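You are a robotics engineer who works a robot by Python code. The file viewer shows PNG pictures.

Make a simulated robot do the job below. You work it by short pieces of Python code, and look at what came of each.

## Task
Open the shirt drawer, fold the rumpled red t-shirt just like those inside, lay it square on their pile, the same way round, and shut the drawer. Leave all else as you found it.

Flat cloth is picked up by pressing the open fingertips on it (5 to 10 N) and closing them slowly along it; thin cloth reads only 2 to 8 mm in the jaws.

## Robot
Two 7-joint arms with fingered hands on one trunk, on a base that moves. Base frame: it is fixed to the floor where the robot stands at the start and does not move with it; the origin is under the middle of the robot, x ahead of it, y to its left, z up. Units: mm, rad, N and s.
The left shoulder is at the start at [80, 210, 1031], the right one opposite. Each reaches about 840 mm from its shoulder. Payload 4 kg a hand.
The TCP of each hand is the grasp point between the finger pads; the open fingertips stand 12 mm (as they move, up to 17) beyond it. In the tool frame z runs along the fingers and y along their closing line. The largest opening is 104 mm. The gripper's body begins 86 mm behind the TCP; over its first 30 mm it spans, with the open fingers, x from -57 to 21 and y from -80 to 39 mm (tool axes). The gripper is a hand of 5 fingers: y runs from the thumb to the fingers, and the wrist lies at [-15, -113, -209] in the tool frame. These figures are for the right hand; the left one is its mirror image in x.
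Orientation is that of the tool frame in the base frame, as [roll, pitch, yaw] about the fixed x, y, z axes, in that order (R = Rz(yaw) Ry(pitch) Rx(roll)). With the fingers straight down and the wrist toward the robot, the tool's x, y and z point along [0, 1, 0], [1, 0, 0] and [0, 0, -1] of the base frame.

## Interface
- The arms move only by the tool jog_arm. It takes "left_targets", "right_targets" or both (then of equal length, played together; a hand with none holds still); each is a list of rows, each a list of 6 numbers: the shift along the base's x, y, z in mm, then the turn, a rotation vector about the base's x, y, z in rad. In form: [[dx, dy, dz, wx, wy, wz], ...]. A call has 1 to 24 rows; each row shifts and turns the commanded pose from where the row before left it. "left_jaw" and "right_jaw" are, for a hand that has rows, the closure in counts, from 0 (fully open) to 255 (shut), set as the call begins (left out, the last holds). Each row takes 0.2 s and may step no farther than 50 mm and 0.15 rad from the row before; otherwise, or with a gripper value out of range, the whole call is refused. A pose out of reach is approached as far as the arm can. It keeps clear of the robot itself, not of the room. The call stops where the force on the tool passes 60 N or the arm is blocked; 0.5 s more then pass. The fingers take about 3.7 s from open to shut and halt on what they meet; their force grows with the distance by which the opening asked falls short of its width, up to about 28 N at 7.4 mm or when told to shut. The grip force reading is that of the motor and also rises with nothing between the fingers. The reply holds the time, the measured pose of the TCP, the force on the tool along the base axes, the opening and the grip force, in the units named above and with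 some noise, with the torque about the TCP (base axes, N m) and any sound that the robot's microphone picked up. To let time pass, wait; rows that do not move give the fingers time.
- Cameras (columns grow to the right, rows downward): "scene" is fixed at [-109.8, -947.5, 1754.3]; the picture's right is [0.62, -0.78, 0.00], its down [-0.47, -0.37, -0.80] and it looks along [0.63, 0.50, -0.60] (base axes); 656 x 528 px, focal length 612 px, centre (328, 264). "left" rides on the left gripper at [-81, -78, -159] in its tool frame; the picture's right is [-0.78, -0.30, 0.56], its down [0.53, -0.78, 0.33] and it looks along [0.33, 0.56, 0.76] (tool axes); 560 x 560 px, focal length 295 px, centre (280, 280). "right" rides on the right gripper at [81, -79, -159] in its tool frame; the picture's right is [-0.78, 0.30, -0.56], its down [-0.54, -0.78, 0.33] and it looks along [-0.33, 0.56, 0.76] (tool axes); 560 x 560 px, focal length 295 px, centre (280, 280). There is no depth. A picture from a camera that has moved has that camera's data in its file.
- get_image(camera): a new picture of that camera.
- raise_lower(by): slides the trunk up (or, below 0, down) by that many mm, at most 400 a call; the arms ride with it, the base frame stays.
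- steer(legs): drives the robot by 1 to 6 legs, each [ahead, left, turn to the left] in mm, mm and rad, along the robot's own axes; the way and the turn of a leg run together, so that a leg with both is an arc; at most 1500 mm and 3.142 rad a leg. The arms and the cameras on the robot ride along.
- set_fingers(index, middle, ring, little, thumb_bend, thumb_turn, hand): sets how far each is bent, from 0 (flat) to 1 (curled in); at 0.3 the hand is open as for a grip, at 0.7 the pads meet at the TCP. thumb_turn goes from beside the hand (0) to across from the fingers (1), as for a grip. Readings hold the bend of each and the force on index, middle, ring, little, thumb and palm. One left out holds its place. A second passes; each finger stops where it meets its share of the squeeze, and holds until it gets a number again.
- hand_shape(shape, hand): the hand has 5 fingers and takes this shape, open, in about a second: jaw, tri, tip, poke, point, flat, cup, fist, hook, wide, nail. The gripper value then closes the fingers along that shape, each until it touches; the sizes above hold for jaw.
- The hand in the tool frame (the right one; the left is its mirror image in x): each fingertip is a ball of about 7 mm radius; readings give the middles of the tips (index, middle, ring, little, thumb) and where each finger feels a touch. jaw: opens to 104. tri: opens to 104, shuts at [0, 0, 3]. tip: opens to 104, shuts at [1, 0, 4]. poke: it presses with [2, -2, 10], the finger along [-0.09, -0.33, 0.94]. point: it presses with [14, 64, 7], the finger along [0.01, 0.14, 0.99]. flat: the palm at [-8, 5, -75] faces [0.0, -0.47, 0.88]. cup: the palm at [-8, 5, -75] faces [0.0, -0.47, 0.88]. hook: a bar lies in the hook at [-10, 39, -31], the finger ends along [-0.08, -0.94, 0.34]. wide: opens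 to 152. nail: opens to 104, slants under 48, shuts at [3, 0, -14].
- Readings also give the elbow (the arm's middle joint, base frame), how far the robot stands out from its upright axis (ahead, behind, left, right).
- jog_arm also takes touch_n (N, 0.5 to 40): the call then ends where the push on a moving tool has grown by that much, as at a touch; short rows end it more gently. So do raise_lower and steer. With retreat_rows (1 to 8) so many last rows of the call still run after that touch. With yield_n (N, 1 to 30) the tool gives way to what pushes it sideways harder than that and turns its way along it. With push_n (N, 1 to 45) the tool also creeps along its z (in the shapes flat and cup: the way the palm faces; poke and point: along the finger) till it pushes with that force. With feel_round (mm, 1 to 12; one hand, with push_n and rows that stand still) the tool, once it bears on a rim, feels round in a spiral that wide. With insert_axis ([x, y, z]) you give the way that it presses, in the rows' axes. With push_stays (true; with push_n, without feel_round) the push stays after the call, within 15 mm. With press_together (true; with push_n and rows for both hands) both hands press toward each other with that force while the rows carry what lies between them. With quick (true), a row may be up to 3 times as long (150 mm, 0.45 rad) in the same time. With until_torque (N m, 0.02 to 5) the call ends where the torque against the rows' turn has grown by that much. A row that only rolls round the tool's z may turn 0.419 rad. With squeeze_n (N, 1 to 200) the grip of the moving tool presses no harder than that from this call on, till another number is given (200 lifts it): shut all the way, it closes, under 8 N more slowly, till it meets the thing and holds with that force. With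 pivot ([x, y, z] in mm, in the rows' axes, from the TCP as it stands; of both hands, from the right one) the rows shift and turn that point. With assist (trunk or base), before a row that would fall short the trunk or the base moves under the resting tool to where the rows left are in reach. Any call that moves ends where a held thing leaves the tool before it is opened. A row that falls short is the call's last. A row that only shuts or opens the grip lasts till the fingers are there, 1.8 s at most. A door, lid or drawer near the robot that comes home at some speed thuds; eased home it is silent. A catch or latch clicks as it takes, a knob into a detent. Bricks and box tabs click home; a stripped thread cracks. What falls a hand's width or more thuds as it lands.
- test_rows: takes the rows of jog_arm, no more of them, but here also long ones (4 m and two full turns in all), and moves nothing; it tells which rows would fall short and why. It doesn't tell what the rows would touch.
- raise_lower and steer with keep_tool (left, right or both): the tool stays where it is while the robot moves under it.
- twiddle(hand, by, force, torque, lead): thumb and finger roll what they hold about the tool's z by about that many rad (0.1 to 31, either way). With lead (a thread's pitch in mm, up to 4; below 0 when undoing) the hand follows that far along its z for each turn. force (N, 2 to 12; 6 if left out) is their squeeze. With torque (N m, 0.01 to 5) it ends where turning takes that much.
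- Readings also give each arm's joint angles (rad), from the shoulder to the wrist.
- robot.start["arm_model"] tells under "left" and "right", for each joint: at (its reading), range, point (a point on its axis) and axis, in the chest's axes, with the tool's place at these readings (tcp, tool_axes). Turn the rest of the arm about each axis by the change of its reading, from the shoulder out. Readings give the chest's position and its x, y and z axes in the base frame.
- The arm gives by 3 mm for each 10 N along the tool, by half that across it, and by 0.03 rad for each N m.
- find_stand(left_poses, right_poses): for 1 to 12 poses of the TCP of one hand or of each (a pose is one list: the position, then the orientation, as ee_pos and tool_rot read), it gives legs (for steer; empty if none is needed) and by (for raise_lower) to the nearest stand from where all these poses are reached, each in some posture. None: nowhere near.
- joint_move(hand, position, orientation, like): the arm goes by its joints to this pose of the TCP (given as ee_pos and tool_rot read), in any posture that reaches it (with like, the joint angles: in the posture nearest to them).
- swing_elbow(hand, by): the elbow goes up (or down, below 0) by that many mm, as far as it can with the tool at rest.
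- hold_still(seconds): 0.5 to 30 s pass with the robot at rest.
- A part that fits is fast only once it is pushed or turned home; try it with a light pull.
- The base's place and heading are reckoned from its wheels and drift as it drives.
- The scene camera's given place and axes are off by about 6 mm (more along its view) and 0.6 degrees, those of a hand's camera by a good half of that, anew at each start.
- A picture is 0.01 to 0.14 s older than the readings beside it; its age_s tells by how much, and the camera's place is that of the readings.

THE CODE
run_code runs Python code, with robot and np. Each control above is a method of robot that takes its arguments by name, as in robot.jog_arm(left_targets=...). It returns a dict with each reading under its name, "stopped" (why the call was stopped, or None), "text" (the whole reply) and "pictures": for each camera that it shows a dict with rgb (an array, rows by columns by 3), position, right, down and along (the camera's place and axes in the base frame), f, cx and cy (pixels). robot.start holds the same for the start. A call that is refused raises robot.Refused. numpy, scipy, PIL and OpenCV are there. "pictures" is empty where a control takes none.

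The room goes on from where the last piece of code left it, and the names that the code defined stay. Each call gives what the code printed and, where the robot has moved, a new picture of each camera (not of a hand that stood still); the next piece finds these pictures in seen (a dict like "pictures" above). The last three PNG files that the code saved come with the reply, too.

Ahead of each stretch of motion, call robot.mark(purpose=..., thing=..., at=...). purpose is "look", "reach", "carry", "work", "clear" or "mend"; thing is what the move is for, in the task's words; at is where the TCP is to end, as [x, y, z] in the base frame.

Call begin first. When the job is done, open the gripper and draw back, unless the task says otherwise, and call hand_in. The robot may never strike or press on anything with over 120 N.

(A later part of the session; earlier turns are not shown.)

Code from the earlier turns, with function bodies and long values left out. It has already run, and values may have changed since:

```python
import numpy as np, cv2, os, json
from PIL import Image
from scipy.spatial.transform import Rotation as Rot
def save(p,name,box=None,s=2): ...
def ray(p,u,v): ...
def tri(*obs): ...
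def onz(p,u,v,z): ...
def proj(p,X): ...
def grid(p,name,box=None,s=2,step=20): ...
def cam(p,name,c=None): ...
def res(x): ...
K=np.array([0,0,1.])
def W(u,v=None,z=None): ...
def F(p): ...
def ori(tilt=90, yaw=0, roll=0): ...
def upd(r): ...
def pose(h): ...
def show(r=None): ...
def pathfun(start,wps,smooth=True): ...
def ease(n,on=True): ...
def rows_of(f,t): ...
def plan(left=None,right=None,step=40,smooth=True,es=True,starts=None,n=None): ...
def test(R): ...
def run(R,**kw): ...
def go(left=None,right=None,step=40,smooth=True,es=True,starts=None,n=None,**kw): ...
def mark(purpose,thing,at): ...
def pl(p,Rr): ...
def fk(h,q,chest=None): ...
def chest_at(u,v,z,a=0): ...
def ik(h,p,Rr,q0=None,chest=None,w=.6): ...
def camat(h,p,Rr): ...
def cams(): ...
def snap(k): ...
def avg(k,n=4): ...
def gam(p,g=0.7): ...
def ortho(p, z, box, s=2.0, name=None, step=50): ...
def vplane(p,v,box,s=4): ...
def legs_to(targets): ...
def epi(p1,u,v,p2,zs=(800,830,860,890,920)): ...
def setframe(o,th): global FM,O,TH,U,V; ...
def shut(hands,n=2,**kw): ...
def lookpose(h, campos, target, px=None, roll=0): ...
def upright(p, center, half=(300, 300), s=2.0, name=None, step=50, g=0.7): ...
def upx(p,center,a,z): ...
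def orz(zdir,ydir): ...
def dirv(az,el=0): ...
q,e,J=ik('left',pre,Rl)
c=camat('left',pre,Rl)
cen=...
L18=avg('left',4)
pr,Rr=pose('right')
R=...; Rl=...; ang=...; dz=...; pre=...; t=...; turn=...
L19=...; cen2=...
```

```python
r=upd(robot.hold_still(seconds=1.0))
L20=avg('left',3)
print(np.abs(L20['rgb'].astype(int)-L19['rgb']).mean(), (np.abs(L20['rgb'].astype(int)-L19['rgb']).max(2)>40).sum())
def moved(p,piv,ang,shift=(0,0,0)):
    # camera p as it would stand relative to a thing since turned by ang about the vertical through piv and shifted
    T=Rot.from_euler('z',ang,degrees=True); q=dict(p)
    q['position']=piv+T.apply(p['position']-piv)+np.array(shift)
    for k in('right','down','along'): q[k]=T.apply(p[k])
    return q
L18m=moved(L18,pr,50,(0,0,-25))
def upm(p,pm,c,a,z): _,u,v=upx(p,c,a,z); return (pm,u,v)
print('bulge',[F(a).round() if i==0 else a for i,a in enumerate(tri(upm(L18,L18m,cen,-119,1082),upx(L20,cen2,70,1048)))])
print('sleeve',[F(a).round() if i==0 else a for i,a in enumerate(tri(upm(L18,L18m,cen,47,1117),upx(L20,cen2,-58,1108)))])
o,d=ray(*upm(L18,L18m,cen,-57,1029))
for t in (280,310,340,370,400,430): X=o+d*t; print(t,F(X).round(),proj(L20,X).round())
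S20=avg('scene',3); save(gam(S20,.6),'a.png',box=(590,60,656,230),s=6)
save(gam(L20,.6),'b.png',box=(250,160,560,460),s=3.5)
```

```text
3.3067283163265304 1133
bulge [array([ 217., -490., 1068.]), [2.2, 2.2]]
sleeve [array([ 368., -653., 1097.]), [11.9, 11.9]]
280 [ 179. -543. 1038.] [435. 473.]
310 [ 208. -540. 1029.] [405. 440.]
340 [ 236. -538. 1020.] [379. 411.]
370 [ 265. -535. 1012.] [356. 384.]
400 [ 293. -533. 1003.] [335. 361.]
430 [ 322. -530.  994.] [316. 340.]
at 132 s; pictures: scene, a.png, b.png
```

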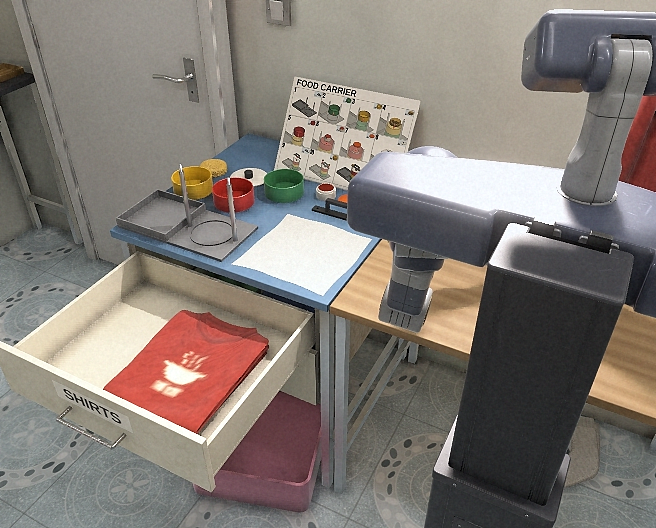

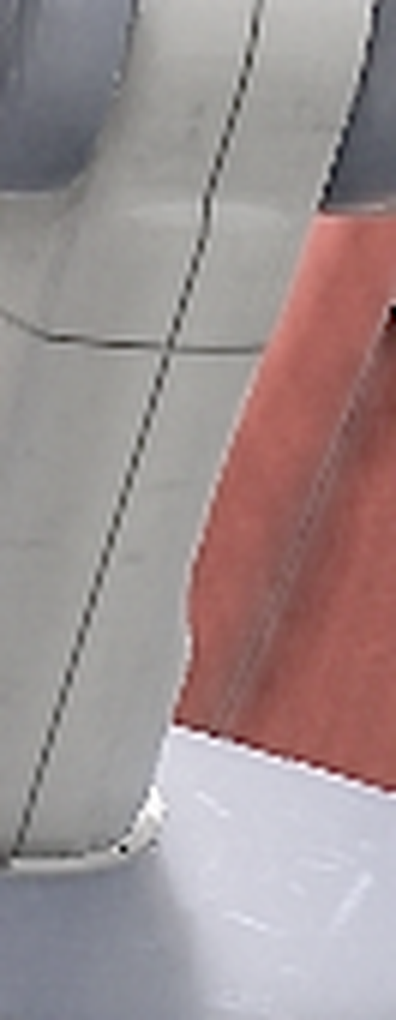

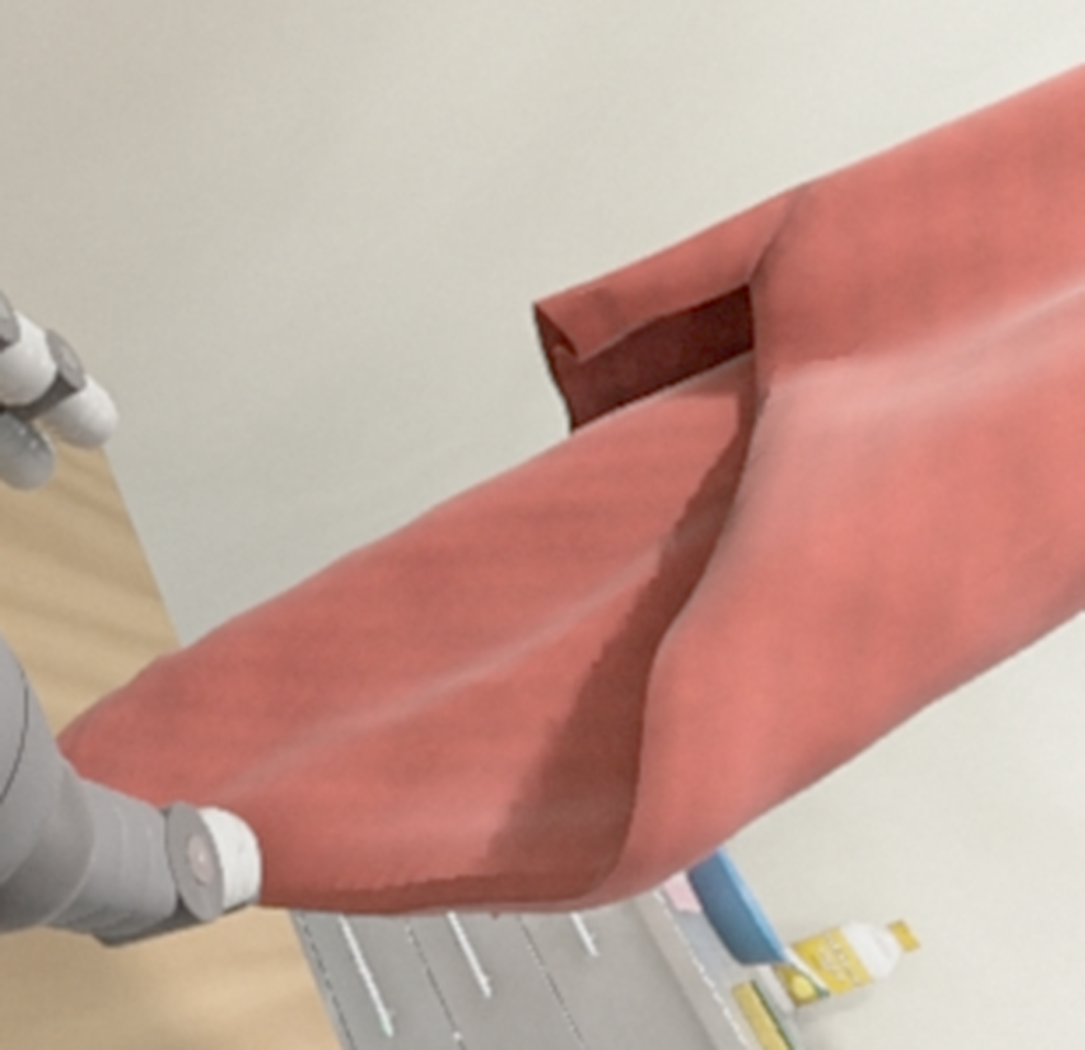

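```python
def plane_of(p,a,b):
    o,d1=ray(p,*a); _,d2=ray(p,*b); n=np.cross(d1,d2); return o,n/np.linalg.norm(n)
def hit(r,pln):
    o,d=r; return o+d*((pln[0]-o)@pln[1])/(d@pln[1])
ps=plane_of(S20,(654.5,114),(626,182))
for a,z in((-57,1029),(-58,1080),(-52,1160),(-43,1235)):
    X=hit(ray(*upm(L18,L18m,cen,a,z)),ps); print(F(X).round(),proj(L20,X).round(),proj(S20,X).round())
print(F(tri(upm(L18,L18m,cen,-57,1029),(L20,392,421))[0]).round(),tri(upm(L18,L18m,cen,-57,1029),(L20,392,421))[1])
for nm,a,z in(('fold',40,1027),('pink',46,1008)):
    o,d=ray(*upm(L18,L18m,cen,a,z))
    print(nm,[(F(o+d*t).round().tolist(),proj(L20,o+d*t).round().tolist()) for t in(300,340,380,420)])
```

```text
[ 229. -538. 1023.] [386. 418.] [602. 239.]
[ 201. -540. 1070.] [456. 430.] [607. 227.]
[ 208. -544. 1132.] [530. 392.] [619. 200.]
[ 237. -550. 1198.] [592. 318.] [633. 164.]
[ 224. -539. 1026.] [1.3, 1.3]
fold [([194.0, -615.0, 1030.0], [428.0, 445.0]), ([232.0, -621.0, 1018.0], [400.0, 412.0]), ([270.0, -628.0, 1006.0], [376.0, 385.0]), ([307.0, -634.0, 994.0], [355.0, 361.0])]
pink [([189.0, -618.0, 1018.0], [420.0, 454.0]), ([226.0, -625.0, 1004.0], [392.0, 422.0]), ([263.0, -632.0, 990.0], [368.0, 395.0]), ([300.0, -639.0, 976.0], [348.0, 372.0])]
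at 132 s; pictures: none, as the robot has not moved
```

```python
Rl=orz(dirv(-58,0),dirv(32)); pre=W(135,-505,1040)
R=plan(left=[(W(175,-405,1030),orz(dirv(-72,0),dirv(18))),(pre,Rl)],step=30); t=test(R)
if 'every row' in t['text']:
    mark('reach','red t-shirt hem corner',pre); r=run(R,left_jaw=75); show(r)
    L21=avg('left',4); cen3=(230,-560,1060); upright(L21,cen3,(130,130),4,'a.png',g=.65,step=20)
    upright(L18m,cen3,(130,130),4,'b.png',g=.65,step=20)
```

```text
every row is in reach
left fingertips at the last pose, as now bent (base frame): [[1004.0, -713.0, 1046.0], [1005.0, -712.0, 1029.0], [1002.0, -709.0, 1012.0], [993.0, -698.0, 998.0], [936.0, -772.0, 1040.0]]
stopped: None
left F [ 135.  -505.4 1040.3] force [-3.3  3.1  0.6] w 74.9 ff [0.0, 0.0, 0.0, 0.1, 0.0, 0.0] elbow [-369. -340.  989.] q [ 0.5  -0.47 -0.75  1.99  0.98 -0.2   0.28]
right F [ 285.4 -591.  1634.8] force [-1.  -0.4  1.2] w 0.0 ff [0.0, 0.1, 0.0, 0.0, 0.0, 0.1] elbow [  53. -718. 1343.] q [ 0.08  1.95  0.34  0.72  1.04 -1.33 -0.56]
base [-312. -487.] -0.003 chest z 1250.0 t 134.2
at 134 s; pictures: scene, left, a.png, b.png
```

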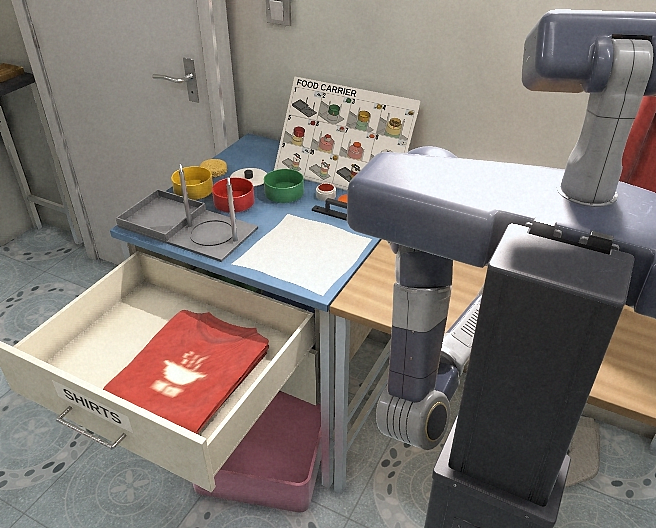

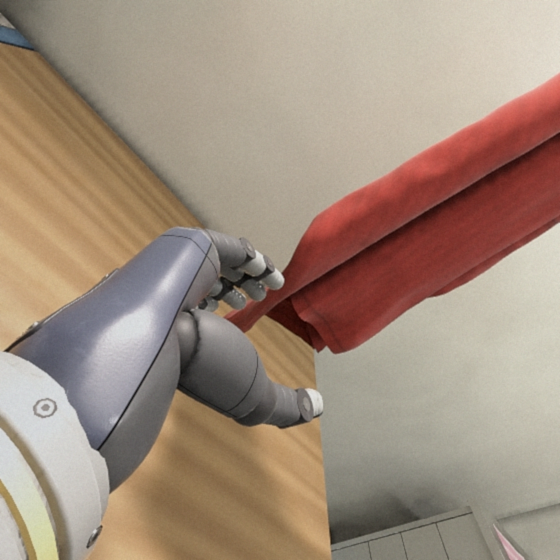

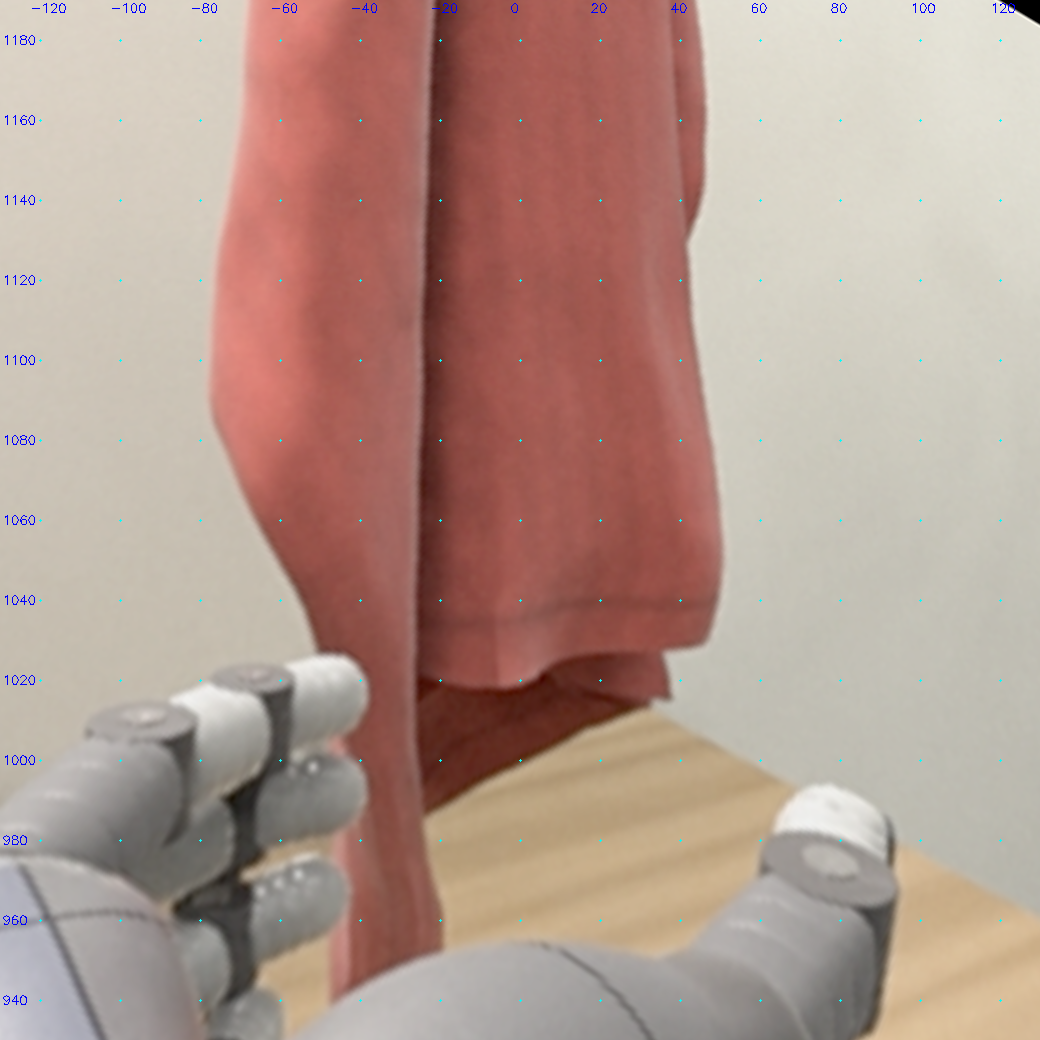

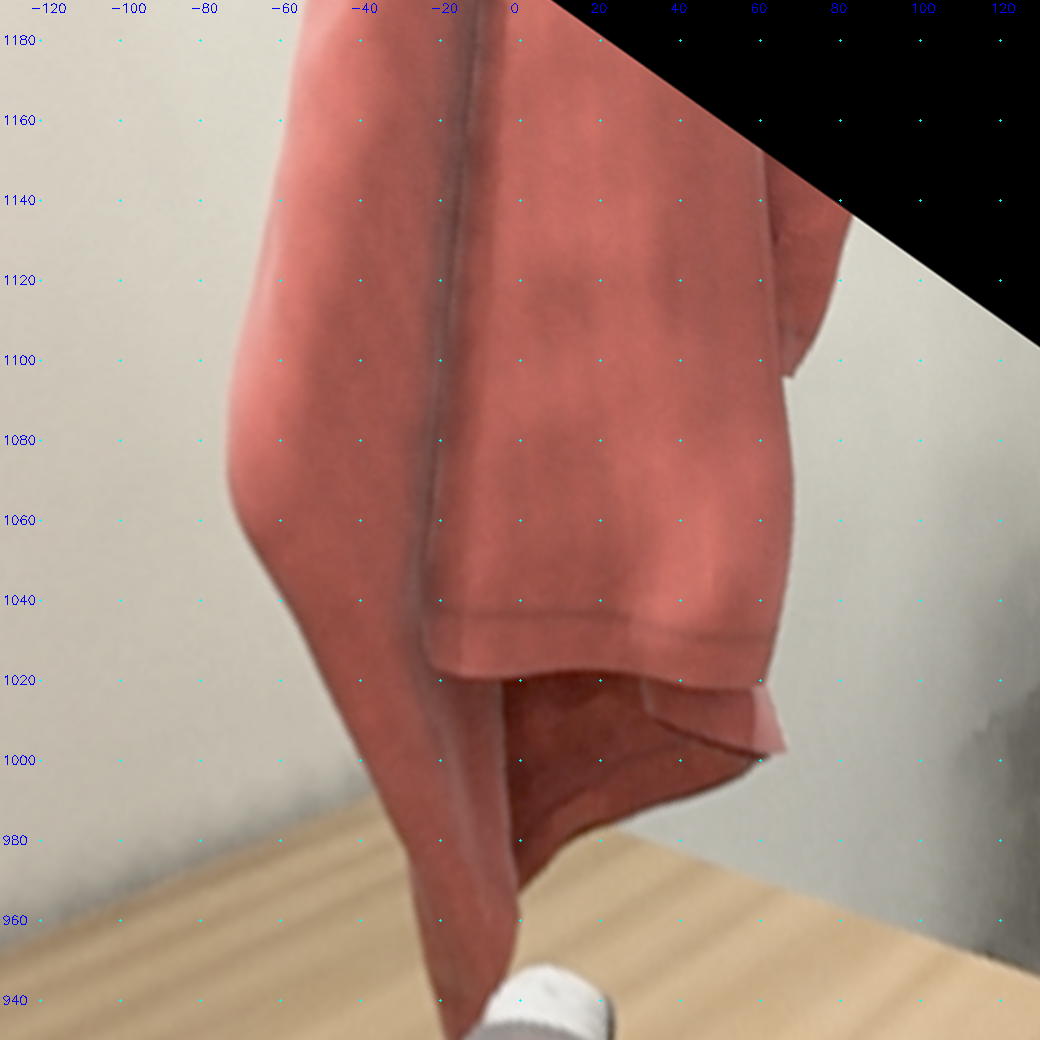

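```python
for a,z in((-25,1100),(-23,1170),(-26,1030)): print(F(hit(ray(*upx(L21,cen3,a,z)),ps)).round())
for n,(a,b) in dict(fold=((47,1029),(61,1018)),pink=((37,1015),(66,1002)),bulge=((-77,1087),(-73,1065))).items():
    x,e=tri(upx(L21,cen3,*a),upx(L18m,cen3,*b)); print(n,F(x).round(),e)
x,e=tri(upx(L21,cen3,47,1029),(L20,392,421)); print(F(x).round(),e)
x,e=tri(upx(L21,cen3,-77,1087),upx(L20,cen2,70,1048)); print(F(x).round(),e)
hd=-15
Rl=orz(dirv(hd,42),dirv(hd,-48)); pre=W(150,-560,1015)
q,e,J=ik('left',pre,Rl); print(q.round(2),e,F(J[3]).round(),F(J[5]).round())
R=plan(left=[(pre,Rl)],step=36); t=test(R)
```

```text
[ 255. -544. 1099.]
[ 260. -549. 1173.]
[ 247. -540. 1029.]
fold [ 230. -621. 1019.] [0.1, 0.1]
pink [ 261. -632.  991.] [0.0, 0.0]
bulge [ 233. -485. 1078.] [13.6, 13.6]
[ 228. -619. 1013.] [6.5, 6.5]
[ 217. -477. 1081.] [13.2, 13.2]
[ 0.67 -0.2  -1.44  1.54  1.1   0.55  1.83] 0.009893263915803665 [-292. -304.  957.] [ -77. -515.  959.]
every row is in reach
left fingertips at the last pose, as now bent (base frame): [[1026.0, -787.0, 985.0], [1025.0, -804.0, 985.0], [1021.0, -821.0, 981.0], [1010.0, -834.0, 971.0], [966.0, -789.0, 1049.0]]
at 134 s; pictures: scene
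```

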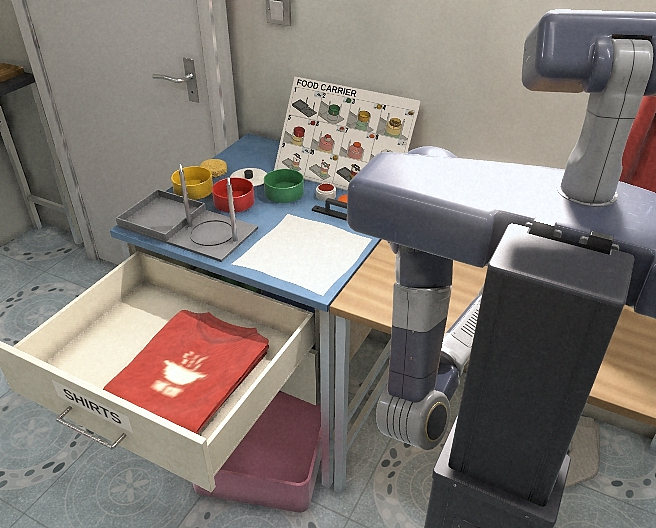

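```python
mark('reach','red t-shirt hem corner',pre); r=run(R,left_jaw=95); show(r)
L22=avg('left',4); cen3=(230,-560,1060); upright(L22,cen3,(130,130),4,'a.png',g=.6,step=20)
```

```text
stopped: None
left F [ 149.6 -559.7 1015.1] force [-4.   3.9  1.3] w 65.5 ff [0.0, 0.1, 0.0, 0.0, 0.0, 0.0] elbow [-246. -263.  950.] q [-0.26 -0.01 -0.73  1.55  1.39  0.73  1.71]
right F [ 285.4 -590.8 1634.6] force [-0.8 -0.6  1.5] w 0.0 ff [0.0, 0.1, 0.1, 0.0, 0.0, 0.0] elbow [  53. -718. 1343.] q [ 0.08  1.95  0.34  0.72  1.04 -1.33 -0.56]
base [-312. -487.] -0.003 chest z 1250.1 t 138.5
at 138 s; pictures: scene, left, a.png
```

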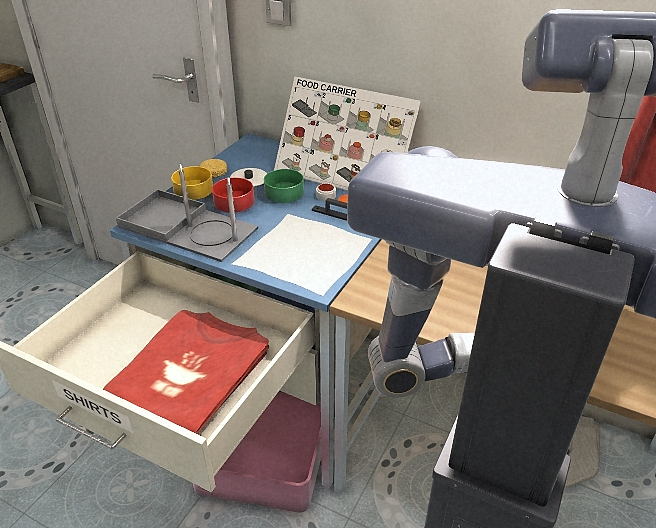

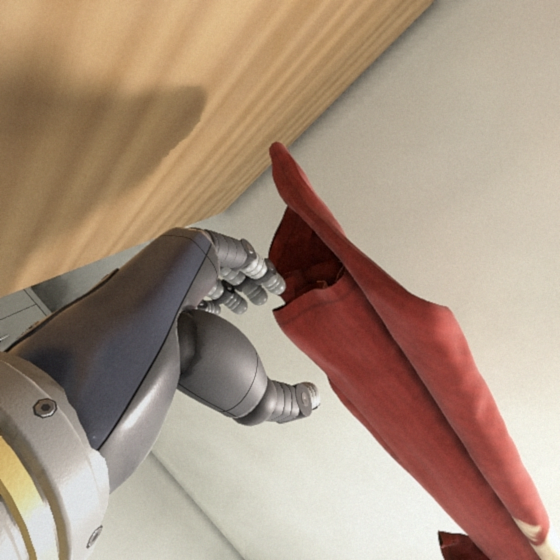

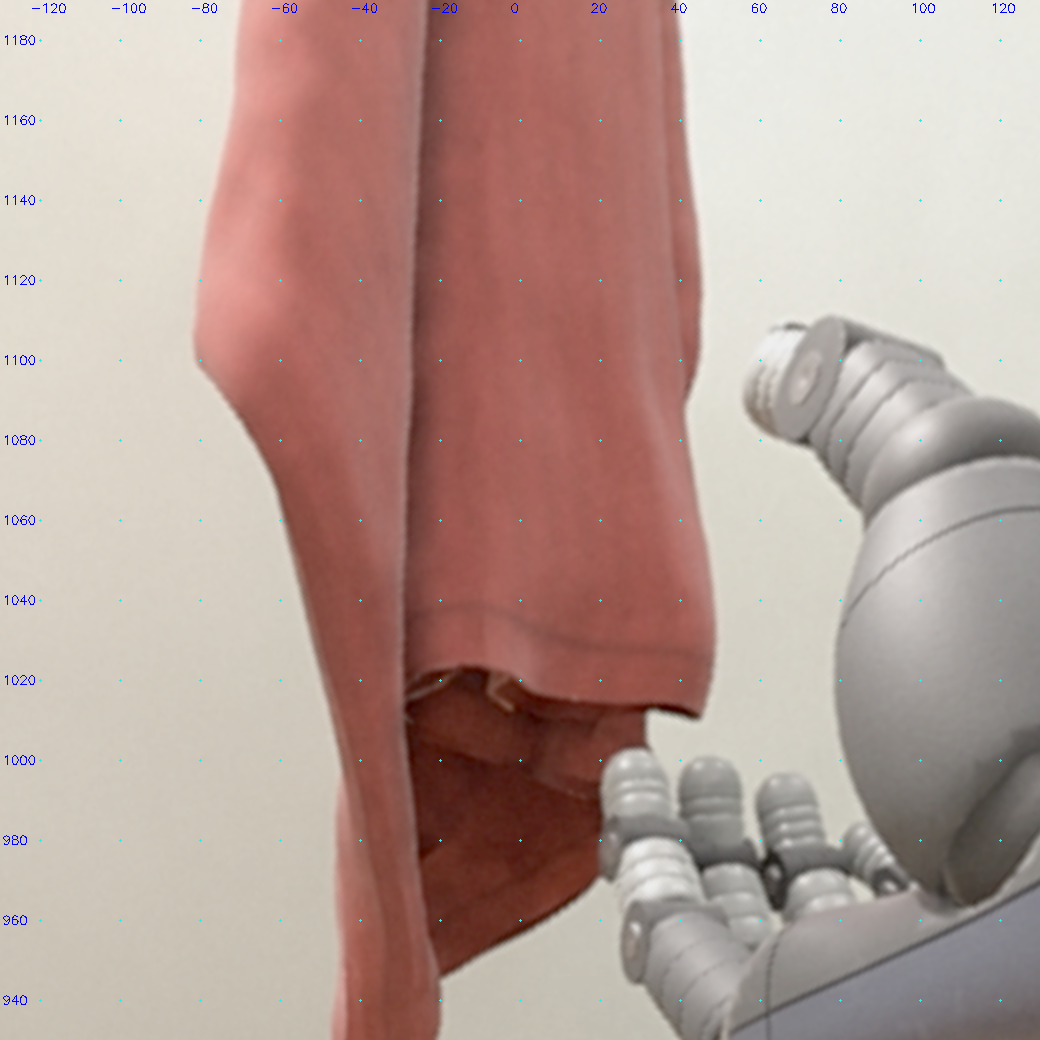

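```python
for n,(a,b) in dict(notch=((-6,1018),(-8,1023)),edge=((-26,1020),(-28,1019)),fold=((47,1029),(45,1011)),mid=((15,1026),(14,1016)),bulge=((-77,1087),(-81,1101)),inner=((8,1020),(4,998))).items():
    x,e=tri(upx(L21,cen3,*a),upx(L22,cen3,*b)); print(n,F(x).round(),e)
upright(L22,(230,-560,1015),(55,45),11,'a.png',g=.45,step=10)
```

```text
notch [ 226. -550. 1021.] [0.8, 0.8]
edge [ 245. -537. 1019.] [1.1, 1.1]
fold [ 235. -623. 1017.] [1.4, 1.4]
mid [ 238. -583. 1020.] [0.8, 0.8]
bulge [ 247. -486. 1090.] [1.4, 1.4]
inner [ 265. -589. 1004.] [2.9, 2.9]
at 138 s; pictures: a.png
```

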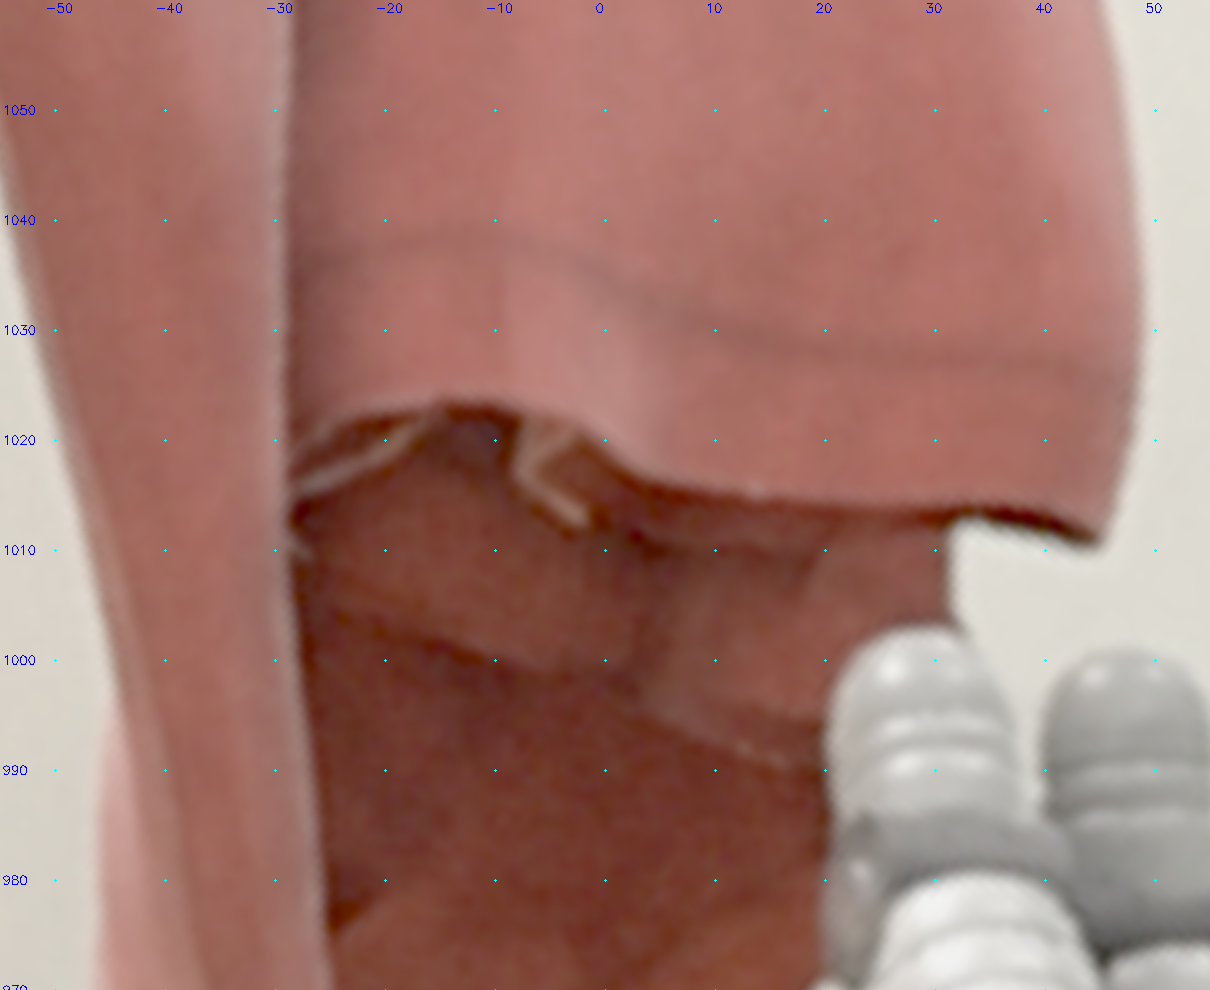

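```python
G=W(230,-553,1042)
R=plan(left=[(W(205,-556,1018),Rl),(W(228,-553,1023),Rl),(G,Rl)],step=18); t=test(R)
if 'every row' in t['text']:
    mark('reach','red t-shirt hem corner',G); r=run(R,left_jaw=128); show(r)
    L23=snap('left'); save(gam(L23,.55),'a.png',box=(180,200,420,440),s=4)
    r=shut(['left']); show(r); print(r['left_fingertips'])
    L24=snap('left'); save(gam(L24,.55),'b.png',box=(180,200,420,440),s=4)
```

```text
every row is in reach
left fingertips at the last pose, as now bent (base frame): [[1101.0, -766.0, 1015.0], [1100.0, -783.0, 1015.0], [1096.0, -800.0, 1012.0], [1086.0, -813.0, 1002.0], [1047.0, -768.0, 1073.0]]
stopped: None
left F [ 229.9 -552.6 1042.1] force [-2.2  4.4  1.3] w 51.1 ff [0.0, 0.0, 0.0, 0.1, 0.1, 0.0] elbow [-191. -278.  952.] q [-0.22  0.18 -0.65  1.48  1.58  0.61  1.62]
right F [ 285.4 -590.9 1634.5] force [-1.3 -0.3  1.6] w 0.0 ff [0.1, 0.0, 0.0, 0.0, 0.0, 0.0] elbow [  53. -718. 1343.] q [ 0.08  1.95  0.34  0.73  1.04 -1.33 -0.56]
base [-312. -487.] -0.003 chest z 1250.0 t 140.4
stopped: None
left F [ 230.  -552.4 1041.7] force [-0.2  5.   0.6] w 0.0 ff [0.0, 0.0, 0.0, 0.0, 0.0, 0.0] elbow [-191. -278.  952.] q [-0.22  0.18 -0.65  1.47  1.58  0.61  1.63]
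right F [ 285.5 -590.8 1634.5] force [-1.4 -0.5  1.1] w 0.0 ff [0.0, 0.0, 0.0, 0.0, 0.1, 0.0] elbow [  53. -718. 1343.] q [ 0.08  1.95  0.34  0.73  1.04 -1.33 -0.56]
base [-312. -487.] -0.003 chest z 1250.1 t 144.1
[[-5.6, 4.7, 4.1], [9.8, 4.9, 4.0], [27.6, 0.3, 1.2], [42.1, 2.2, -12.3], [0.0, -7.3, 3.1]]
at 144 s; pictures: scene, left, a.png, b.png
```

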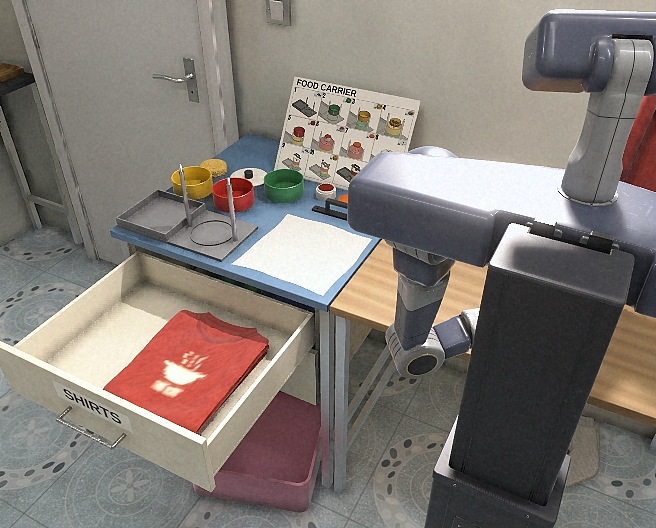

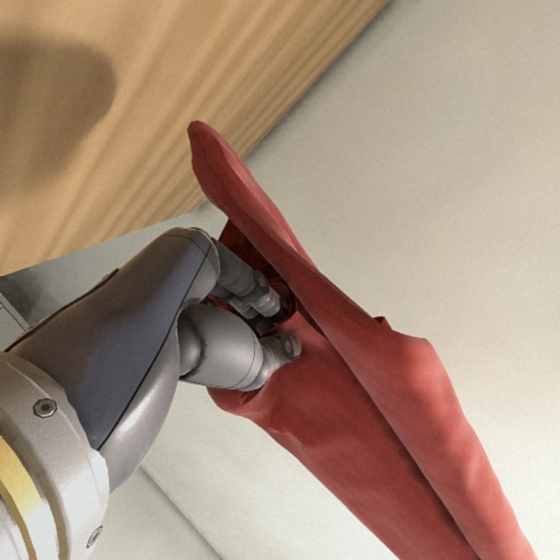

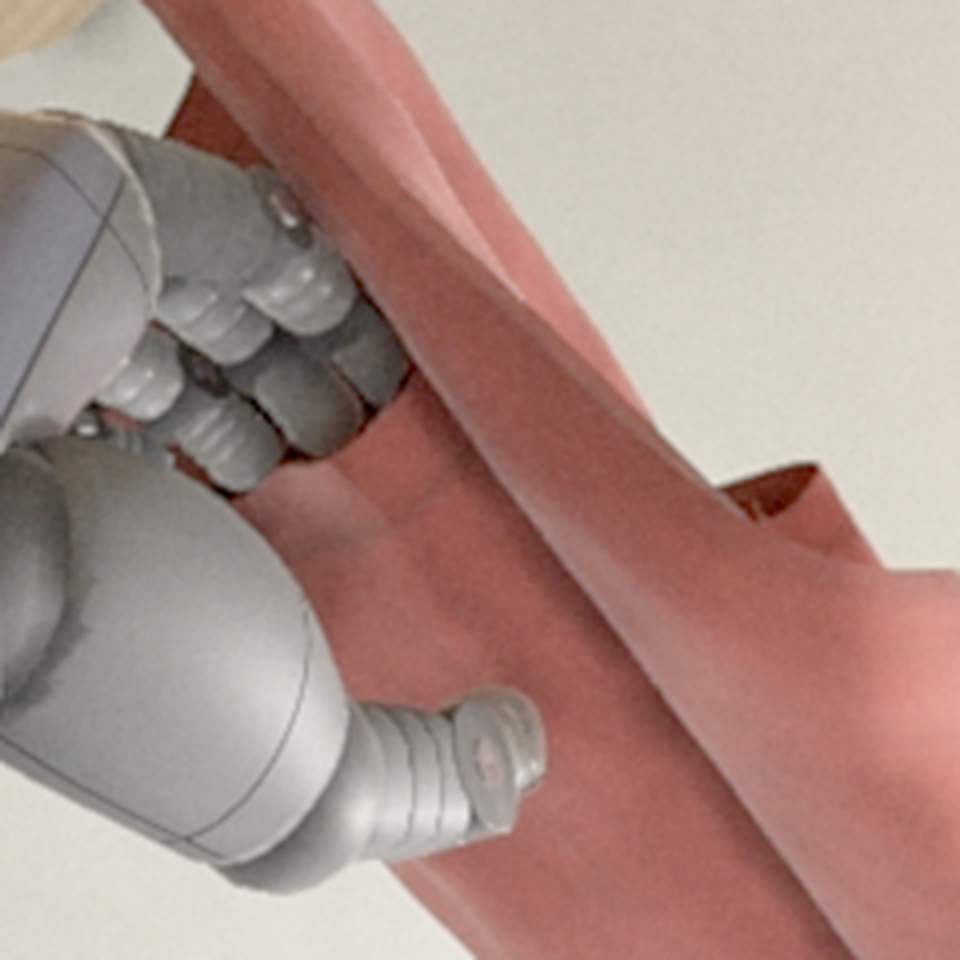

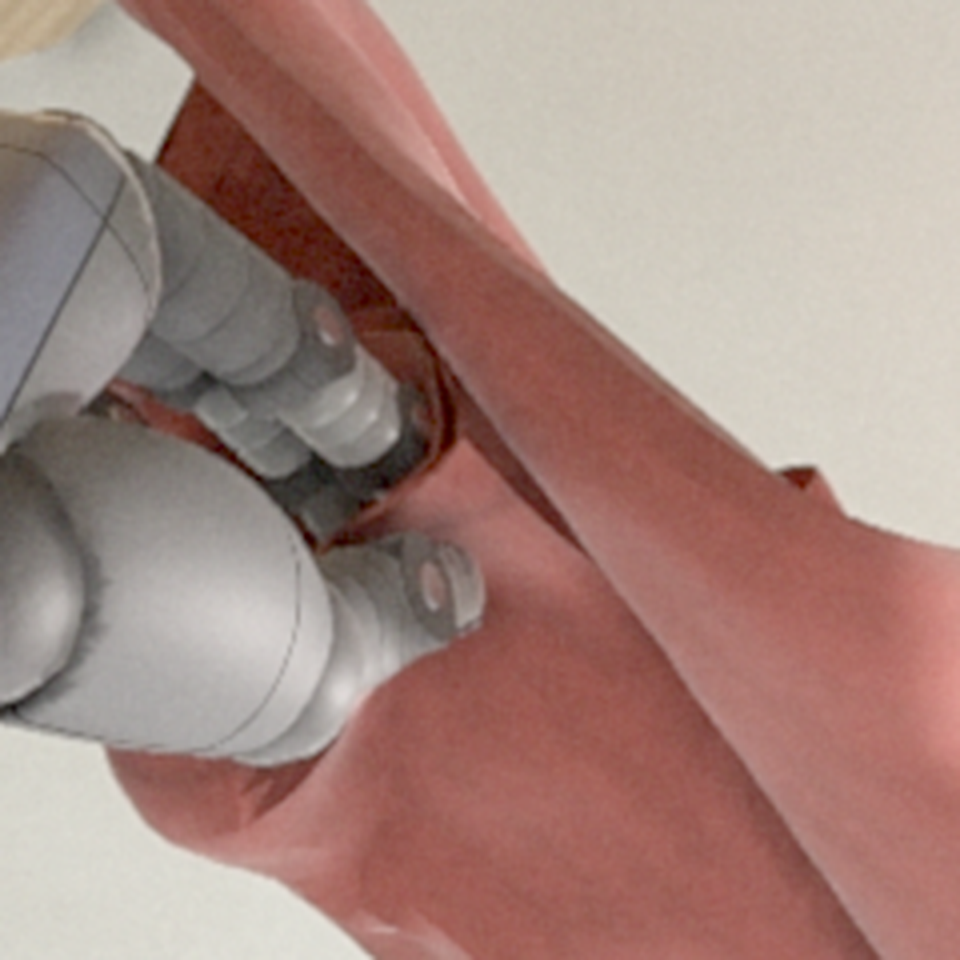

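```python
Rl2=orz(dirv(-68,-8),dirv(22))
Lw=[(W(175,-520,1075),orz(dirv(-25,35),dirv(10,-45))),(W(175,-330,1240),orz(dirv(-55,10),dirv(30,-20))),(W(200,-200,1480),Rl2)]
Rw=[(W(260,-640,1600),ori(25,45)),(W(200,-750,1480),ori(45,18))]
R=plan(left=Lw,right=Rw,step=32); t=test(R)
pl_=pose('left')[0]+np.cumsum(R['left'][:,:3],0); pr_=pose('right')[0]+np.cumsum(R['right'][:,:3],0); print(np.linalg.norm(pl_-pr_,axis=1).round())
if 'every row' in t['text']:
    mark('work','red t-shirt (spread)',Lw[-1][0]); r=run(R); show(r); print(r['left_fingertips'],r['right_fingertips'])
```

```text
left hand would fall short: row 16, 17, 18, 19, 20, 21, 22, 23, 24 (row 16: the arm would meet the robot's body; short by 25.0 mm and 0.052 rad; another posture of the arm reaches the last pose; with assist the robot looks for a place from which the rows are in reach)
left fingertips at the last pose, as now bent (base frame): [[986.0, -431.0, 1486.0], [985.0, -428.0, 1471.0], [978.0, -426.0, 1452.0], [971.0, -412.0, 1440.0], [974.0, -435.0, 1480.0]]
right fingertips at the last pose, as now bent (base frame): [[1077.0, -960.0, 1480.0], [1086.0, -976.0, 1478.0], [1090.0, -992.0, 1480.0], [1091.0, -1009.0, 1490.0], [1076.0, -971.0, 1475.0]]
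[594. 587. 578. 567. 554. 541. 528. 516. 505. 496. 490. 485. 482. 481.
 480. 481. 484. 489. 496. 505. 517. 531. 544. 550.]
at 145 s; pictures: scene
```

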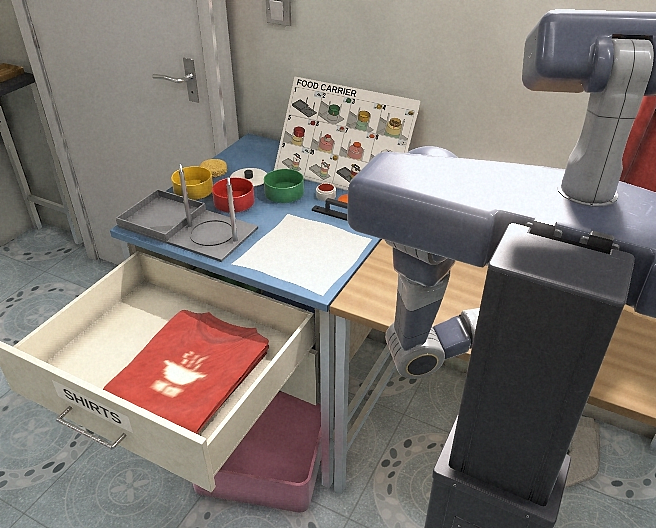

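```python
def test1(R):
    n=len(next(iter(R.values())))
    if n>24:
        k=int(np.ceil(n/24)); R2={}
        for h,r in R.items():
            o=[]
            for i in range(0,n,k):
                q=Rot.identity()
                for x in r[i:i+k]: q=Rot.from_rotvec(x[3:])*q
                o.append(np.r_[r[i:i+k,:3].sum(0),q.as_rotvec()])
            R2[h]=np.array(o)
        R=R2
    t=robot.test_rows(**{h+'_targets':np.round(x,4).tolist() for h,x in R.items()})['text']
    return ' | '.join(l[:260] for l in t.split('\n') if 'fingertips' not in l)
def jpath(h,R,chest=None):
    p,Rr=pose(h); q=None; out=[]
    for row in R[h]:
        p=p+row[:3]; Rr=Rot.from_rotvec(row[3:])*Rr; q,e,J=ik(h,p,Rr,q,chest); out.append(np.r_[q,e])
    return np.array(out)
print(jpath('left',R)[::3].round(2))
Rl2=orz(dirv(-62,-8),dirv(28))
C2={
'a':[(W(185,-520,1075),orz(dirv(-35,25),dirv(40,-30))),(W(220,-330,1150),orz(dirv(-60,0),dirv(30,0))),(W(230,-200,1400),Rl2)],
'b':[(W(185,-520,1075),orz(dirv(-25,35),dirv(10,-45))),(W(240,-330,1200),orz(dirv(-50,10),dirv(30,-20))),(W(280,-200,1420),Rl2)],
'c':[(W(185,-520,1060),orz(dirv(-50,10),dirv(40,-15))),(W(200,-350,1100),orz(dirv(-70,-10),dirv(20,10))),(W(200,-200,1400),Rl2)],
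}
for k,Lw in C2.items():
    Rw=[(W(260,-640,1560),ori(25,45)),(W(F(Lw[-1][0])*[1,0,1]+[0,-750,0]),ori(45,18))]
    R=plan(left=Lw,right=Rw,step=32); print(k,test1(R))
    pl_=pose('left')[0]+np.cumsum(R['left'][:,:3],0); pr_=pose('right')[0]+np.cumsum(R['right'][:,:3],0); print(np.linalg.norm(pl_-pr_,axis=1).max().round())
```

```text
[[-2.200e-01  1.600e-01 -6.400e-01  1.500e+00  1.600e+00  6.100e-01
   1.560e+00  0.000e+00]
 [-2.100e-01 -0.000e+00 -6.400e-01  1.750e+00  1.760e+00  6.600e-01
   1.040e+00  0.000e+00]
 [-1.600e-01 -1.200e-01 -4.800e-01  1.980e+00  2.140e+00  4.900e-01
   3.500e-01  0.000e+00]
 [-1.490e+00 -2.800e-01  1.040e+00  2.220e+00  2.840e+00  5.900e-01
  -3.000e-01  3.000e-02]
 [-1.730e+00 -1.130e+00  1.330e+00  2.320e+00  2.840e+00  6.200e-01
   2.800e-01  1.937e+01]
 [-1.550e+00 -1.130e+00  1.440e+00  2.250e+00  2.840e+00  2.900e-01
   1.400e-01  7.439e+01]
 [-1.850e+00 -1.130e+00  2.420e+00  2.020e+00  1.430e+00 -9.900e-01
   1.700e+00  7.380e+00]
 [-1.850e+00 -1.130e+00  2.550e+00  1.880e+00  1.620e+00 -9.900e-01
   1.360e+00  7.551e+01]]
a left hand would fall short: row 16 (row 16: the arm would meet the robot's body; short by 23.0 mm and 0.017 rad; another posture of the arm reaches the last pose; with assist the robot looks for a place from which the rows are in reach)
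594.0
b left hand would fall short: row 17, 18, 19, 20, 21, 22, 23, 24 (row 17: the arm would meet the robot's body; short by 3.0 mm and 0.0 rad; another posture of the arm reaches the last pose; with assist the robot looks for a place from which the rows are in reach
591.0
c every row is in reach
595.0
at 145 s; pictures: scene
```

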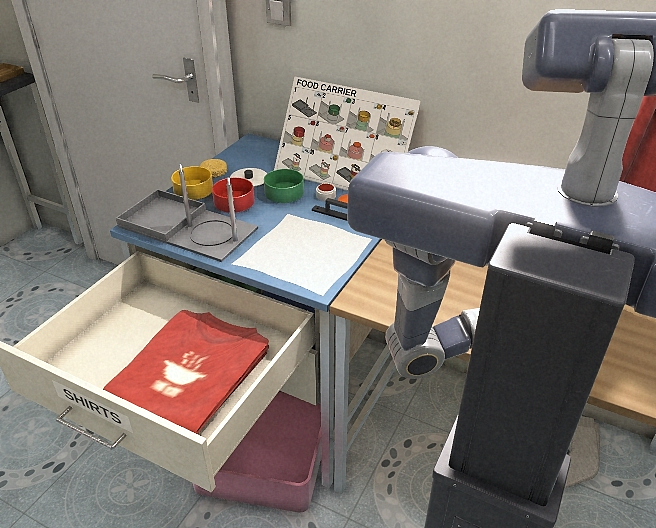

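```python
np.set_printoptions(suppress=True,linewidth=160)
Lw=C2['c'][:2]+[(W(200,-200,1440),Rl2)]; Rw=[(W(260,-640,1560),ori(25,45)),(W(200,-760,1440),ori(45,18))]
R=plan(left=Lw,right=Rw,step=32); tt=test1(R); print(tt)
pl_=pose('left')[0]+np.cumsum(R['left'][:,:3],0); pr_=pose('right')[0]+np.cumsum(R['right'][:,:3],0); print(np.linalg.norm(pl_-pr_,axis=1).round())
if 'every row' in tt:
    mark('work','red t-shirt (spread)',Lw[-1][0]); r=run(R); show(r); print(r['left_fingertips'],r['right_fingertips'])
```

```text
left hand would fall short: row 21 (row 21: the arm would meet the robot's body; short by 18.0 mm and 0.0 rad; another posture of the arm reaches the last pose; with assist the robot looks for a place from which the rows are in reach)
[595. 590. 585. 579. 573. 567. 562. 556. 550. 544. 539. 533. 528. 522. 517. 512. 507. 503. 500. 499. 500. 503. 509. 515. 522. 526. 529. 530. 531. 531. 531.
 530. 530. 530. 531. 533. 536. 539. 545. 551. 557. 560.]
at 145 s; pictures: scene
```

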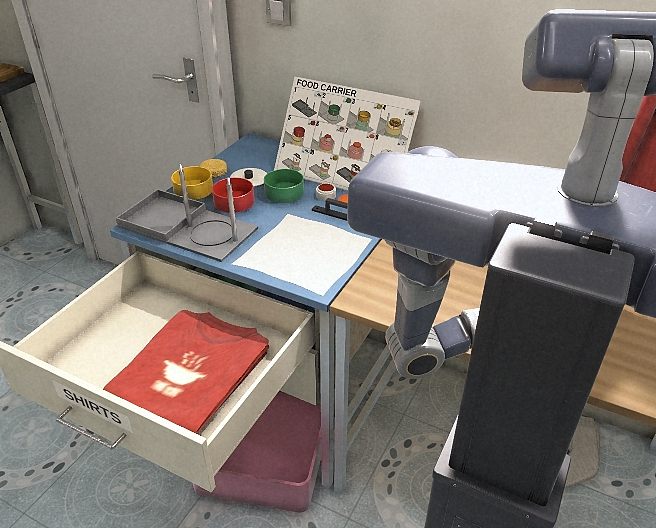

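```python
for Rl2,u_,z_ in ((orz(dirv(-50,-10),dirv(40,20)),200,1430),(orz(dirv(-62,-8),dirv(28)),230,1420),(orz(dirv(-62,-8),dirv(28)),200,1400)):
    Lw=C2['c'][:2]+[(W(u_,-200,z_),Rl2)]; Rw=[(W(260,-640,1560),ori(25,45)),(W(u_,-760,z_),ori(45,18))]
    R=plan(left=Lw,right=Rw,step=42); tt=test1(R); print(len(R['left']),tt)
    if 'every row' in tt: break
if 'every row' in tt:
    mark('work','red t-shirt (spread)',Lw[-1][0]); r=run(R); show(r); print(r['left_fingertips'],r['right_fingertips'])
```

```text
32 every row is in reach
stopped: None
left F [ 200.3 -208.9 1375.5] force [-2.   1.8  0. ] w 0.0 ff [0.0, 0.0, 0.0, 0.0, 0.0, 0.0] elbow [-166.  -20. 1115.] q [-1.86 -1.16  2.47  1.96  1.28 -0.9   1.27]
right F [ 202.5 -751.6 1436.9] force [-1.1 -0.8 -0.2] w 0.0 ff [0.0, 0.1, 0.0, 0.0, 0.1, 0.0] elbow [  40. -820. 1207.] q [ 0.42  1.5   0.15  1.71  0.76 -1.84 -0.06]
base [-312. -487.] -0.003 chest z 1249.8 t 153.7
[[-7.4, 4.8, 4.7], [9.0, 4.1, 3.9], [27.6, 0.3, 1.2], [42.1, 2.2, -12.3], [0.0, -7.4, 3.4]] [[7.5, 3.6, 4.6], [-12.3, 2.2, 4.9], [-26.8, 0.0, 1.0], [-42.6, 2.1, -11.7], [-0.7, -3.5, 2.3]]
at 154 s; pictures: scene, right, left
```

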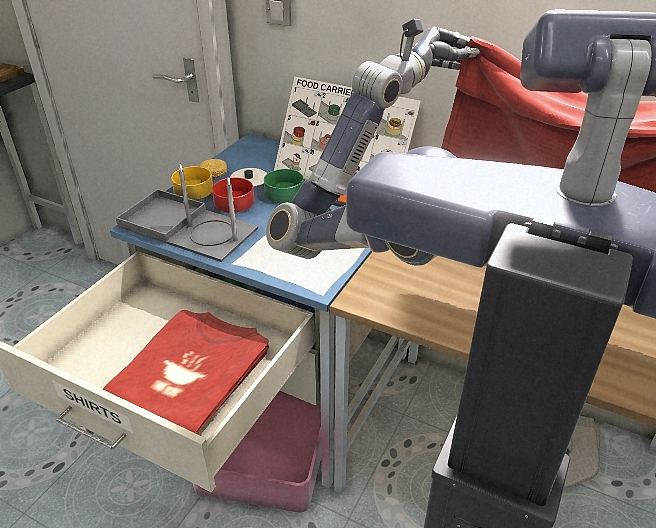

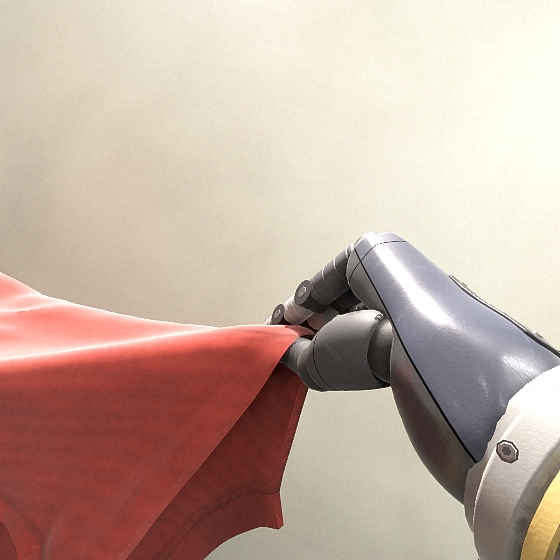

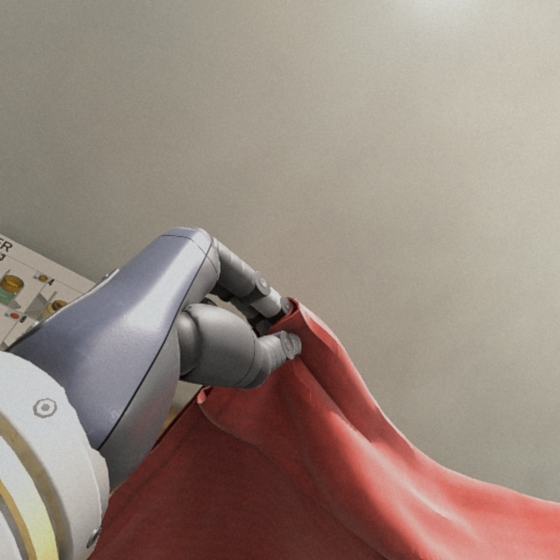

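```python
print('\n'.join(l for l in r['text'].split('\n') if not l.startswith(('left_','right_'))))
S25=avg('scene',3); L25=avg('left',3); R25=avg('right',3)
def front(p,u,box,s=1.5,step=50,g=.75):
    v0,v1,z0,z1=box
    vv=v1-(np.arange(int((v1-v0)*s))+.5)/s; zz=z1-(np.arange(int((z1-z0)*s))+.5)/s
    X=W(np.stack(np.broadcast_arrays(u,vv[None,:],zz[:,None]),-1).astype(float)); m=proj(p,X).astype(np.float32); m[((X-p['position'])@p['along'])<20]=-99
    im=cv2.remap(gam(p,g)['rgb'],m[...,0],m[...,1],cv2.INTER_CUBIC)
    for z in range(int(np.ceil(z0/step))*step,int(z1),step):
        y=int((z1-z)*s); cv2.putText(im,str(z),(2,y+4),0,.42,(0,0,255),1)
        for v in range(int(np.ceil(v0/step))*step,int(v1),step): cv2.circle(im,(int((v1-v)*s),y),1,(0,255,255),-1)
    for v in range(int(np.ceil(v0/step))*step,int(v1),step): cv2.putText(im,str(v),(int((v1-v)*s)-14,12),0,.42,(0,0,255),1)
    return im
Image.fromarray(np.vstack([front(p,200,(-850,-120,1120,1480),1.5) for p in(S25,L25,R25)])).save('a.png')
show()
```

```text
clock: 153.7
left hand out of reach, approached as far as the arm can: row 6 (row 6: joint 1, 2 at its end (1 is at the shoulder); short by 6.0 mm and 0.0 rad)
left joints allow a turn about the tool's z of: [1.222, 0.0]
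right joints allow a turn about the tool's z of: [1.047, -1.396]
trunk travel left (down, up): [-625.0, 215.0]
robot x, y, heading: [526.1, -802.0, 0.176]
stands out: [540.0, 270.0, 540.0, 400.0]
chest position: [530.0, -803.4, 1249.8]
chest axes: [[0.9845, 0.1751, -0.0025], [-0.1751, 0.9846, -0.0006], [0.0023, 0.001, 1.0]]
left F [ 200.3 -208.9 1375.5] force [-2.   1.8  0. ] w 0.0 ff [0.0, 0.0, 0.0, 0.0, 0.0, 0.0] elbow [-166.  -20. 1115.] q [-1.86 -1.16  2.47  1.96  1.28 -0.9   1.27]
right F [ 202.5 -751.6 1436.9] force [-1.1 -0.8 -0.2] w 0.0 ff [0.0, 0.1, 0.0, 0.0, 0.1, 0.0] elbow [  40. -820. 1207.] q [ 0.42  1.5   0.15  1.71  0.76 -1.84 -0.06]
base [-312. -487.] -0.003 chest z 1249.8 t 153.7
at 155 s; pictures: a.png
```

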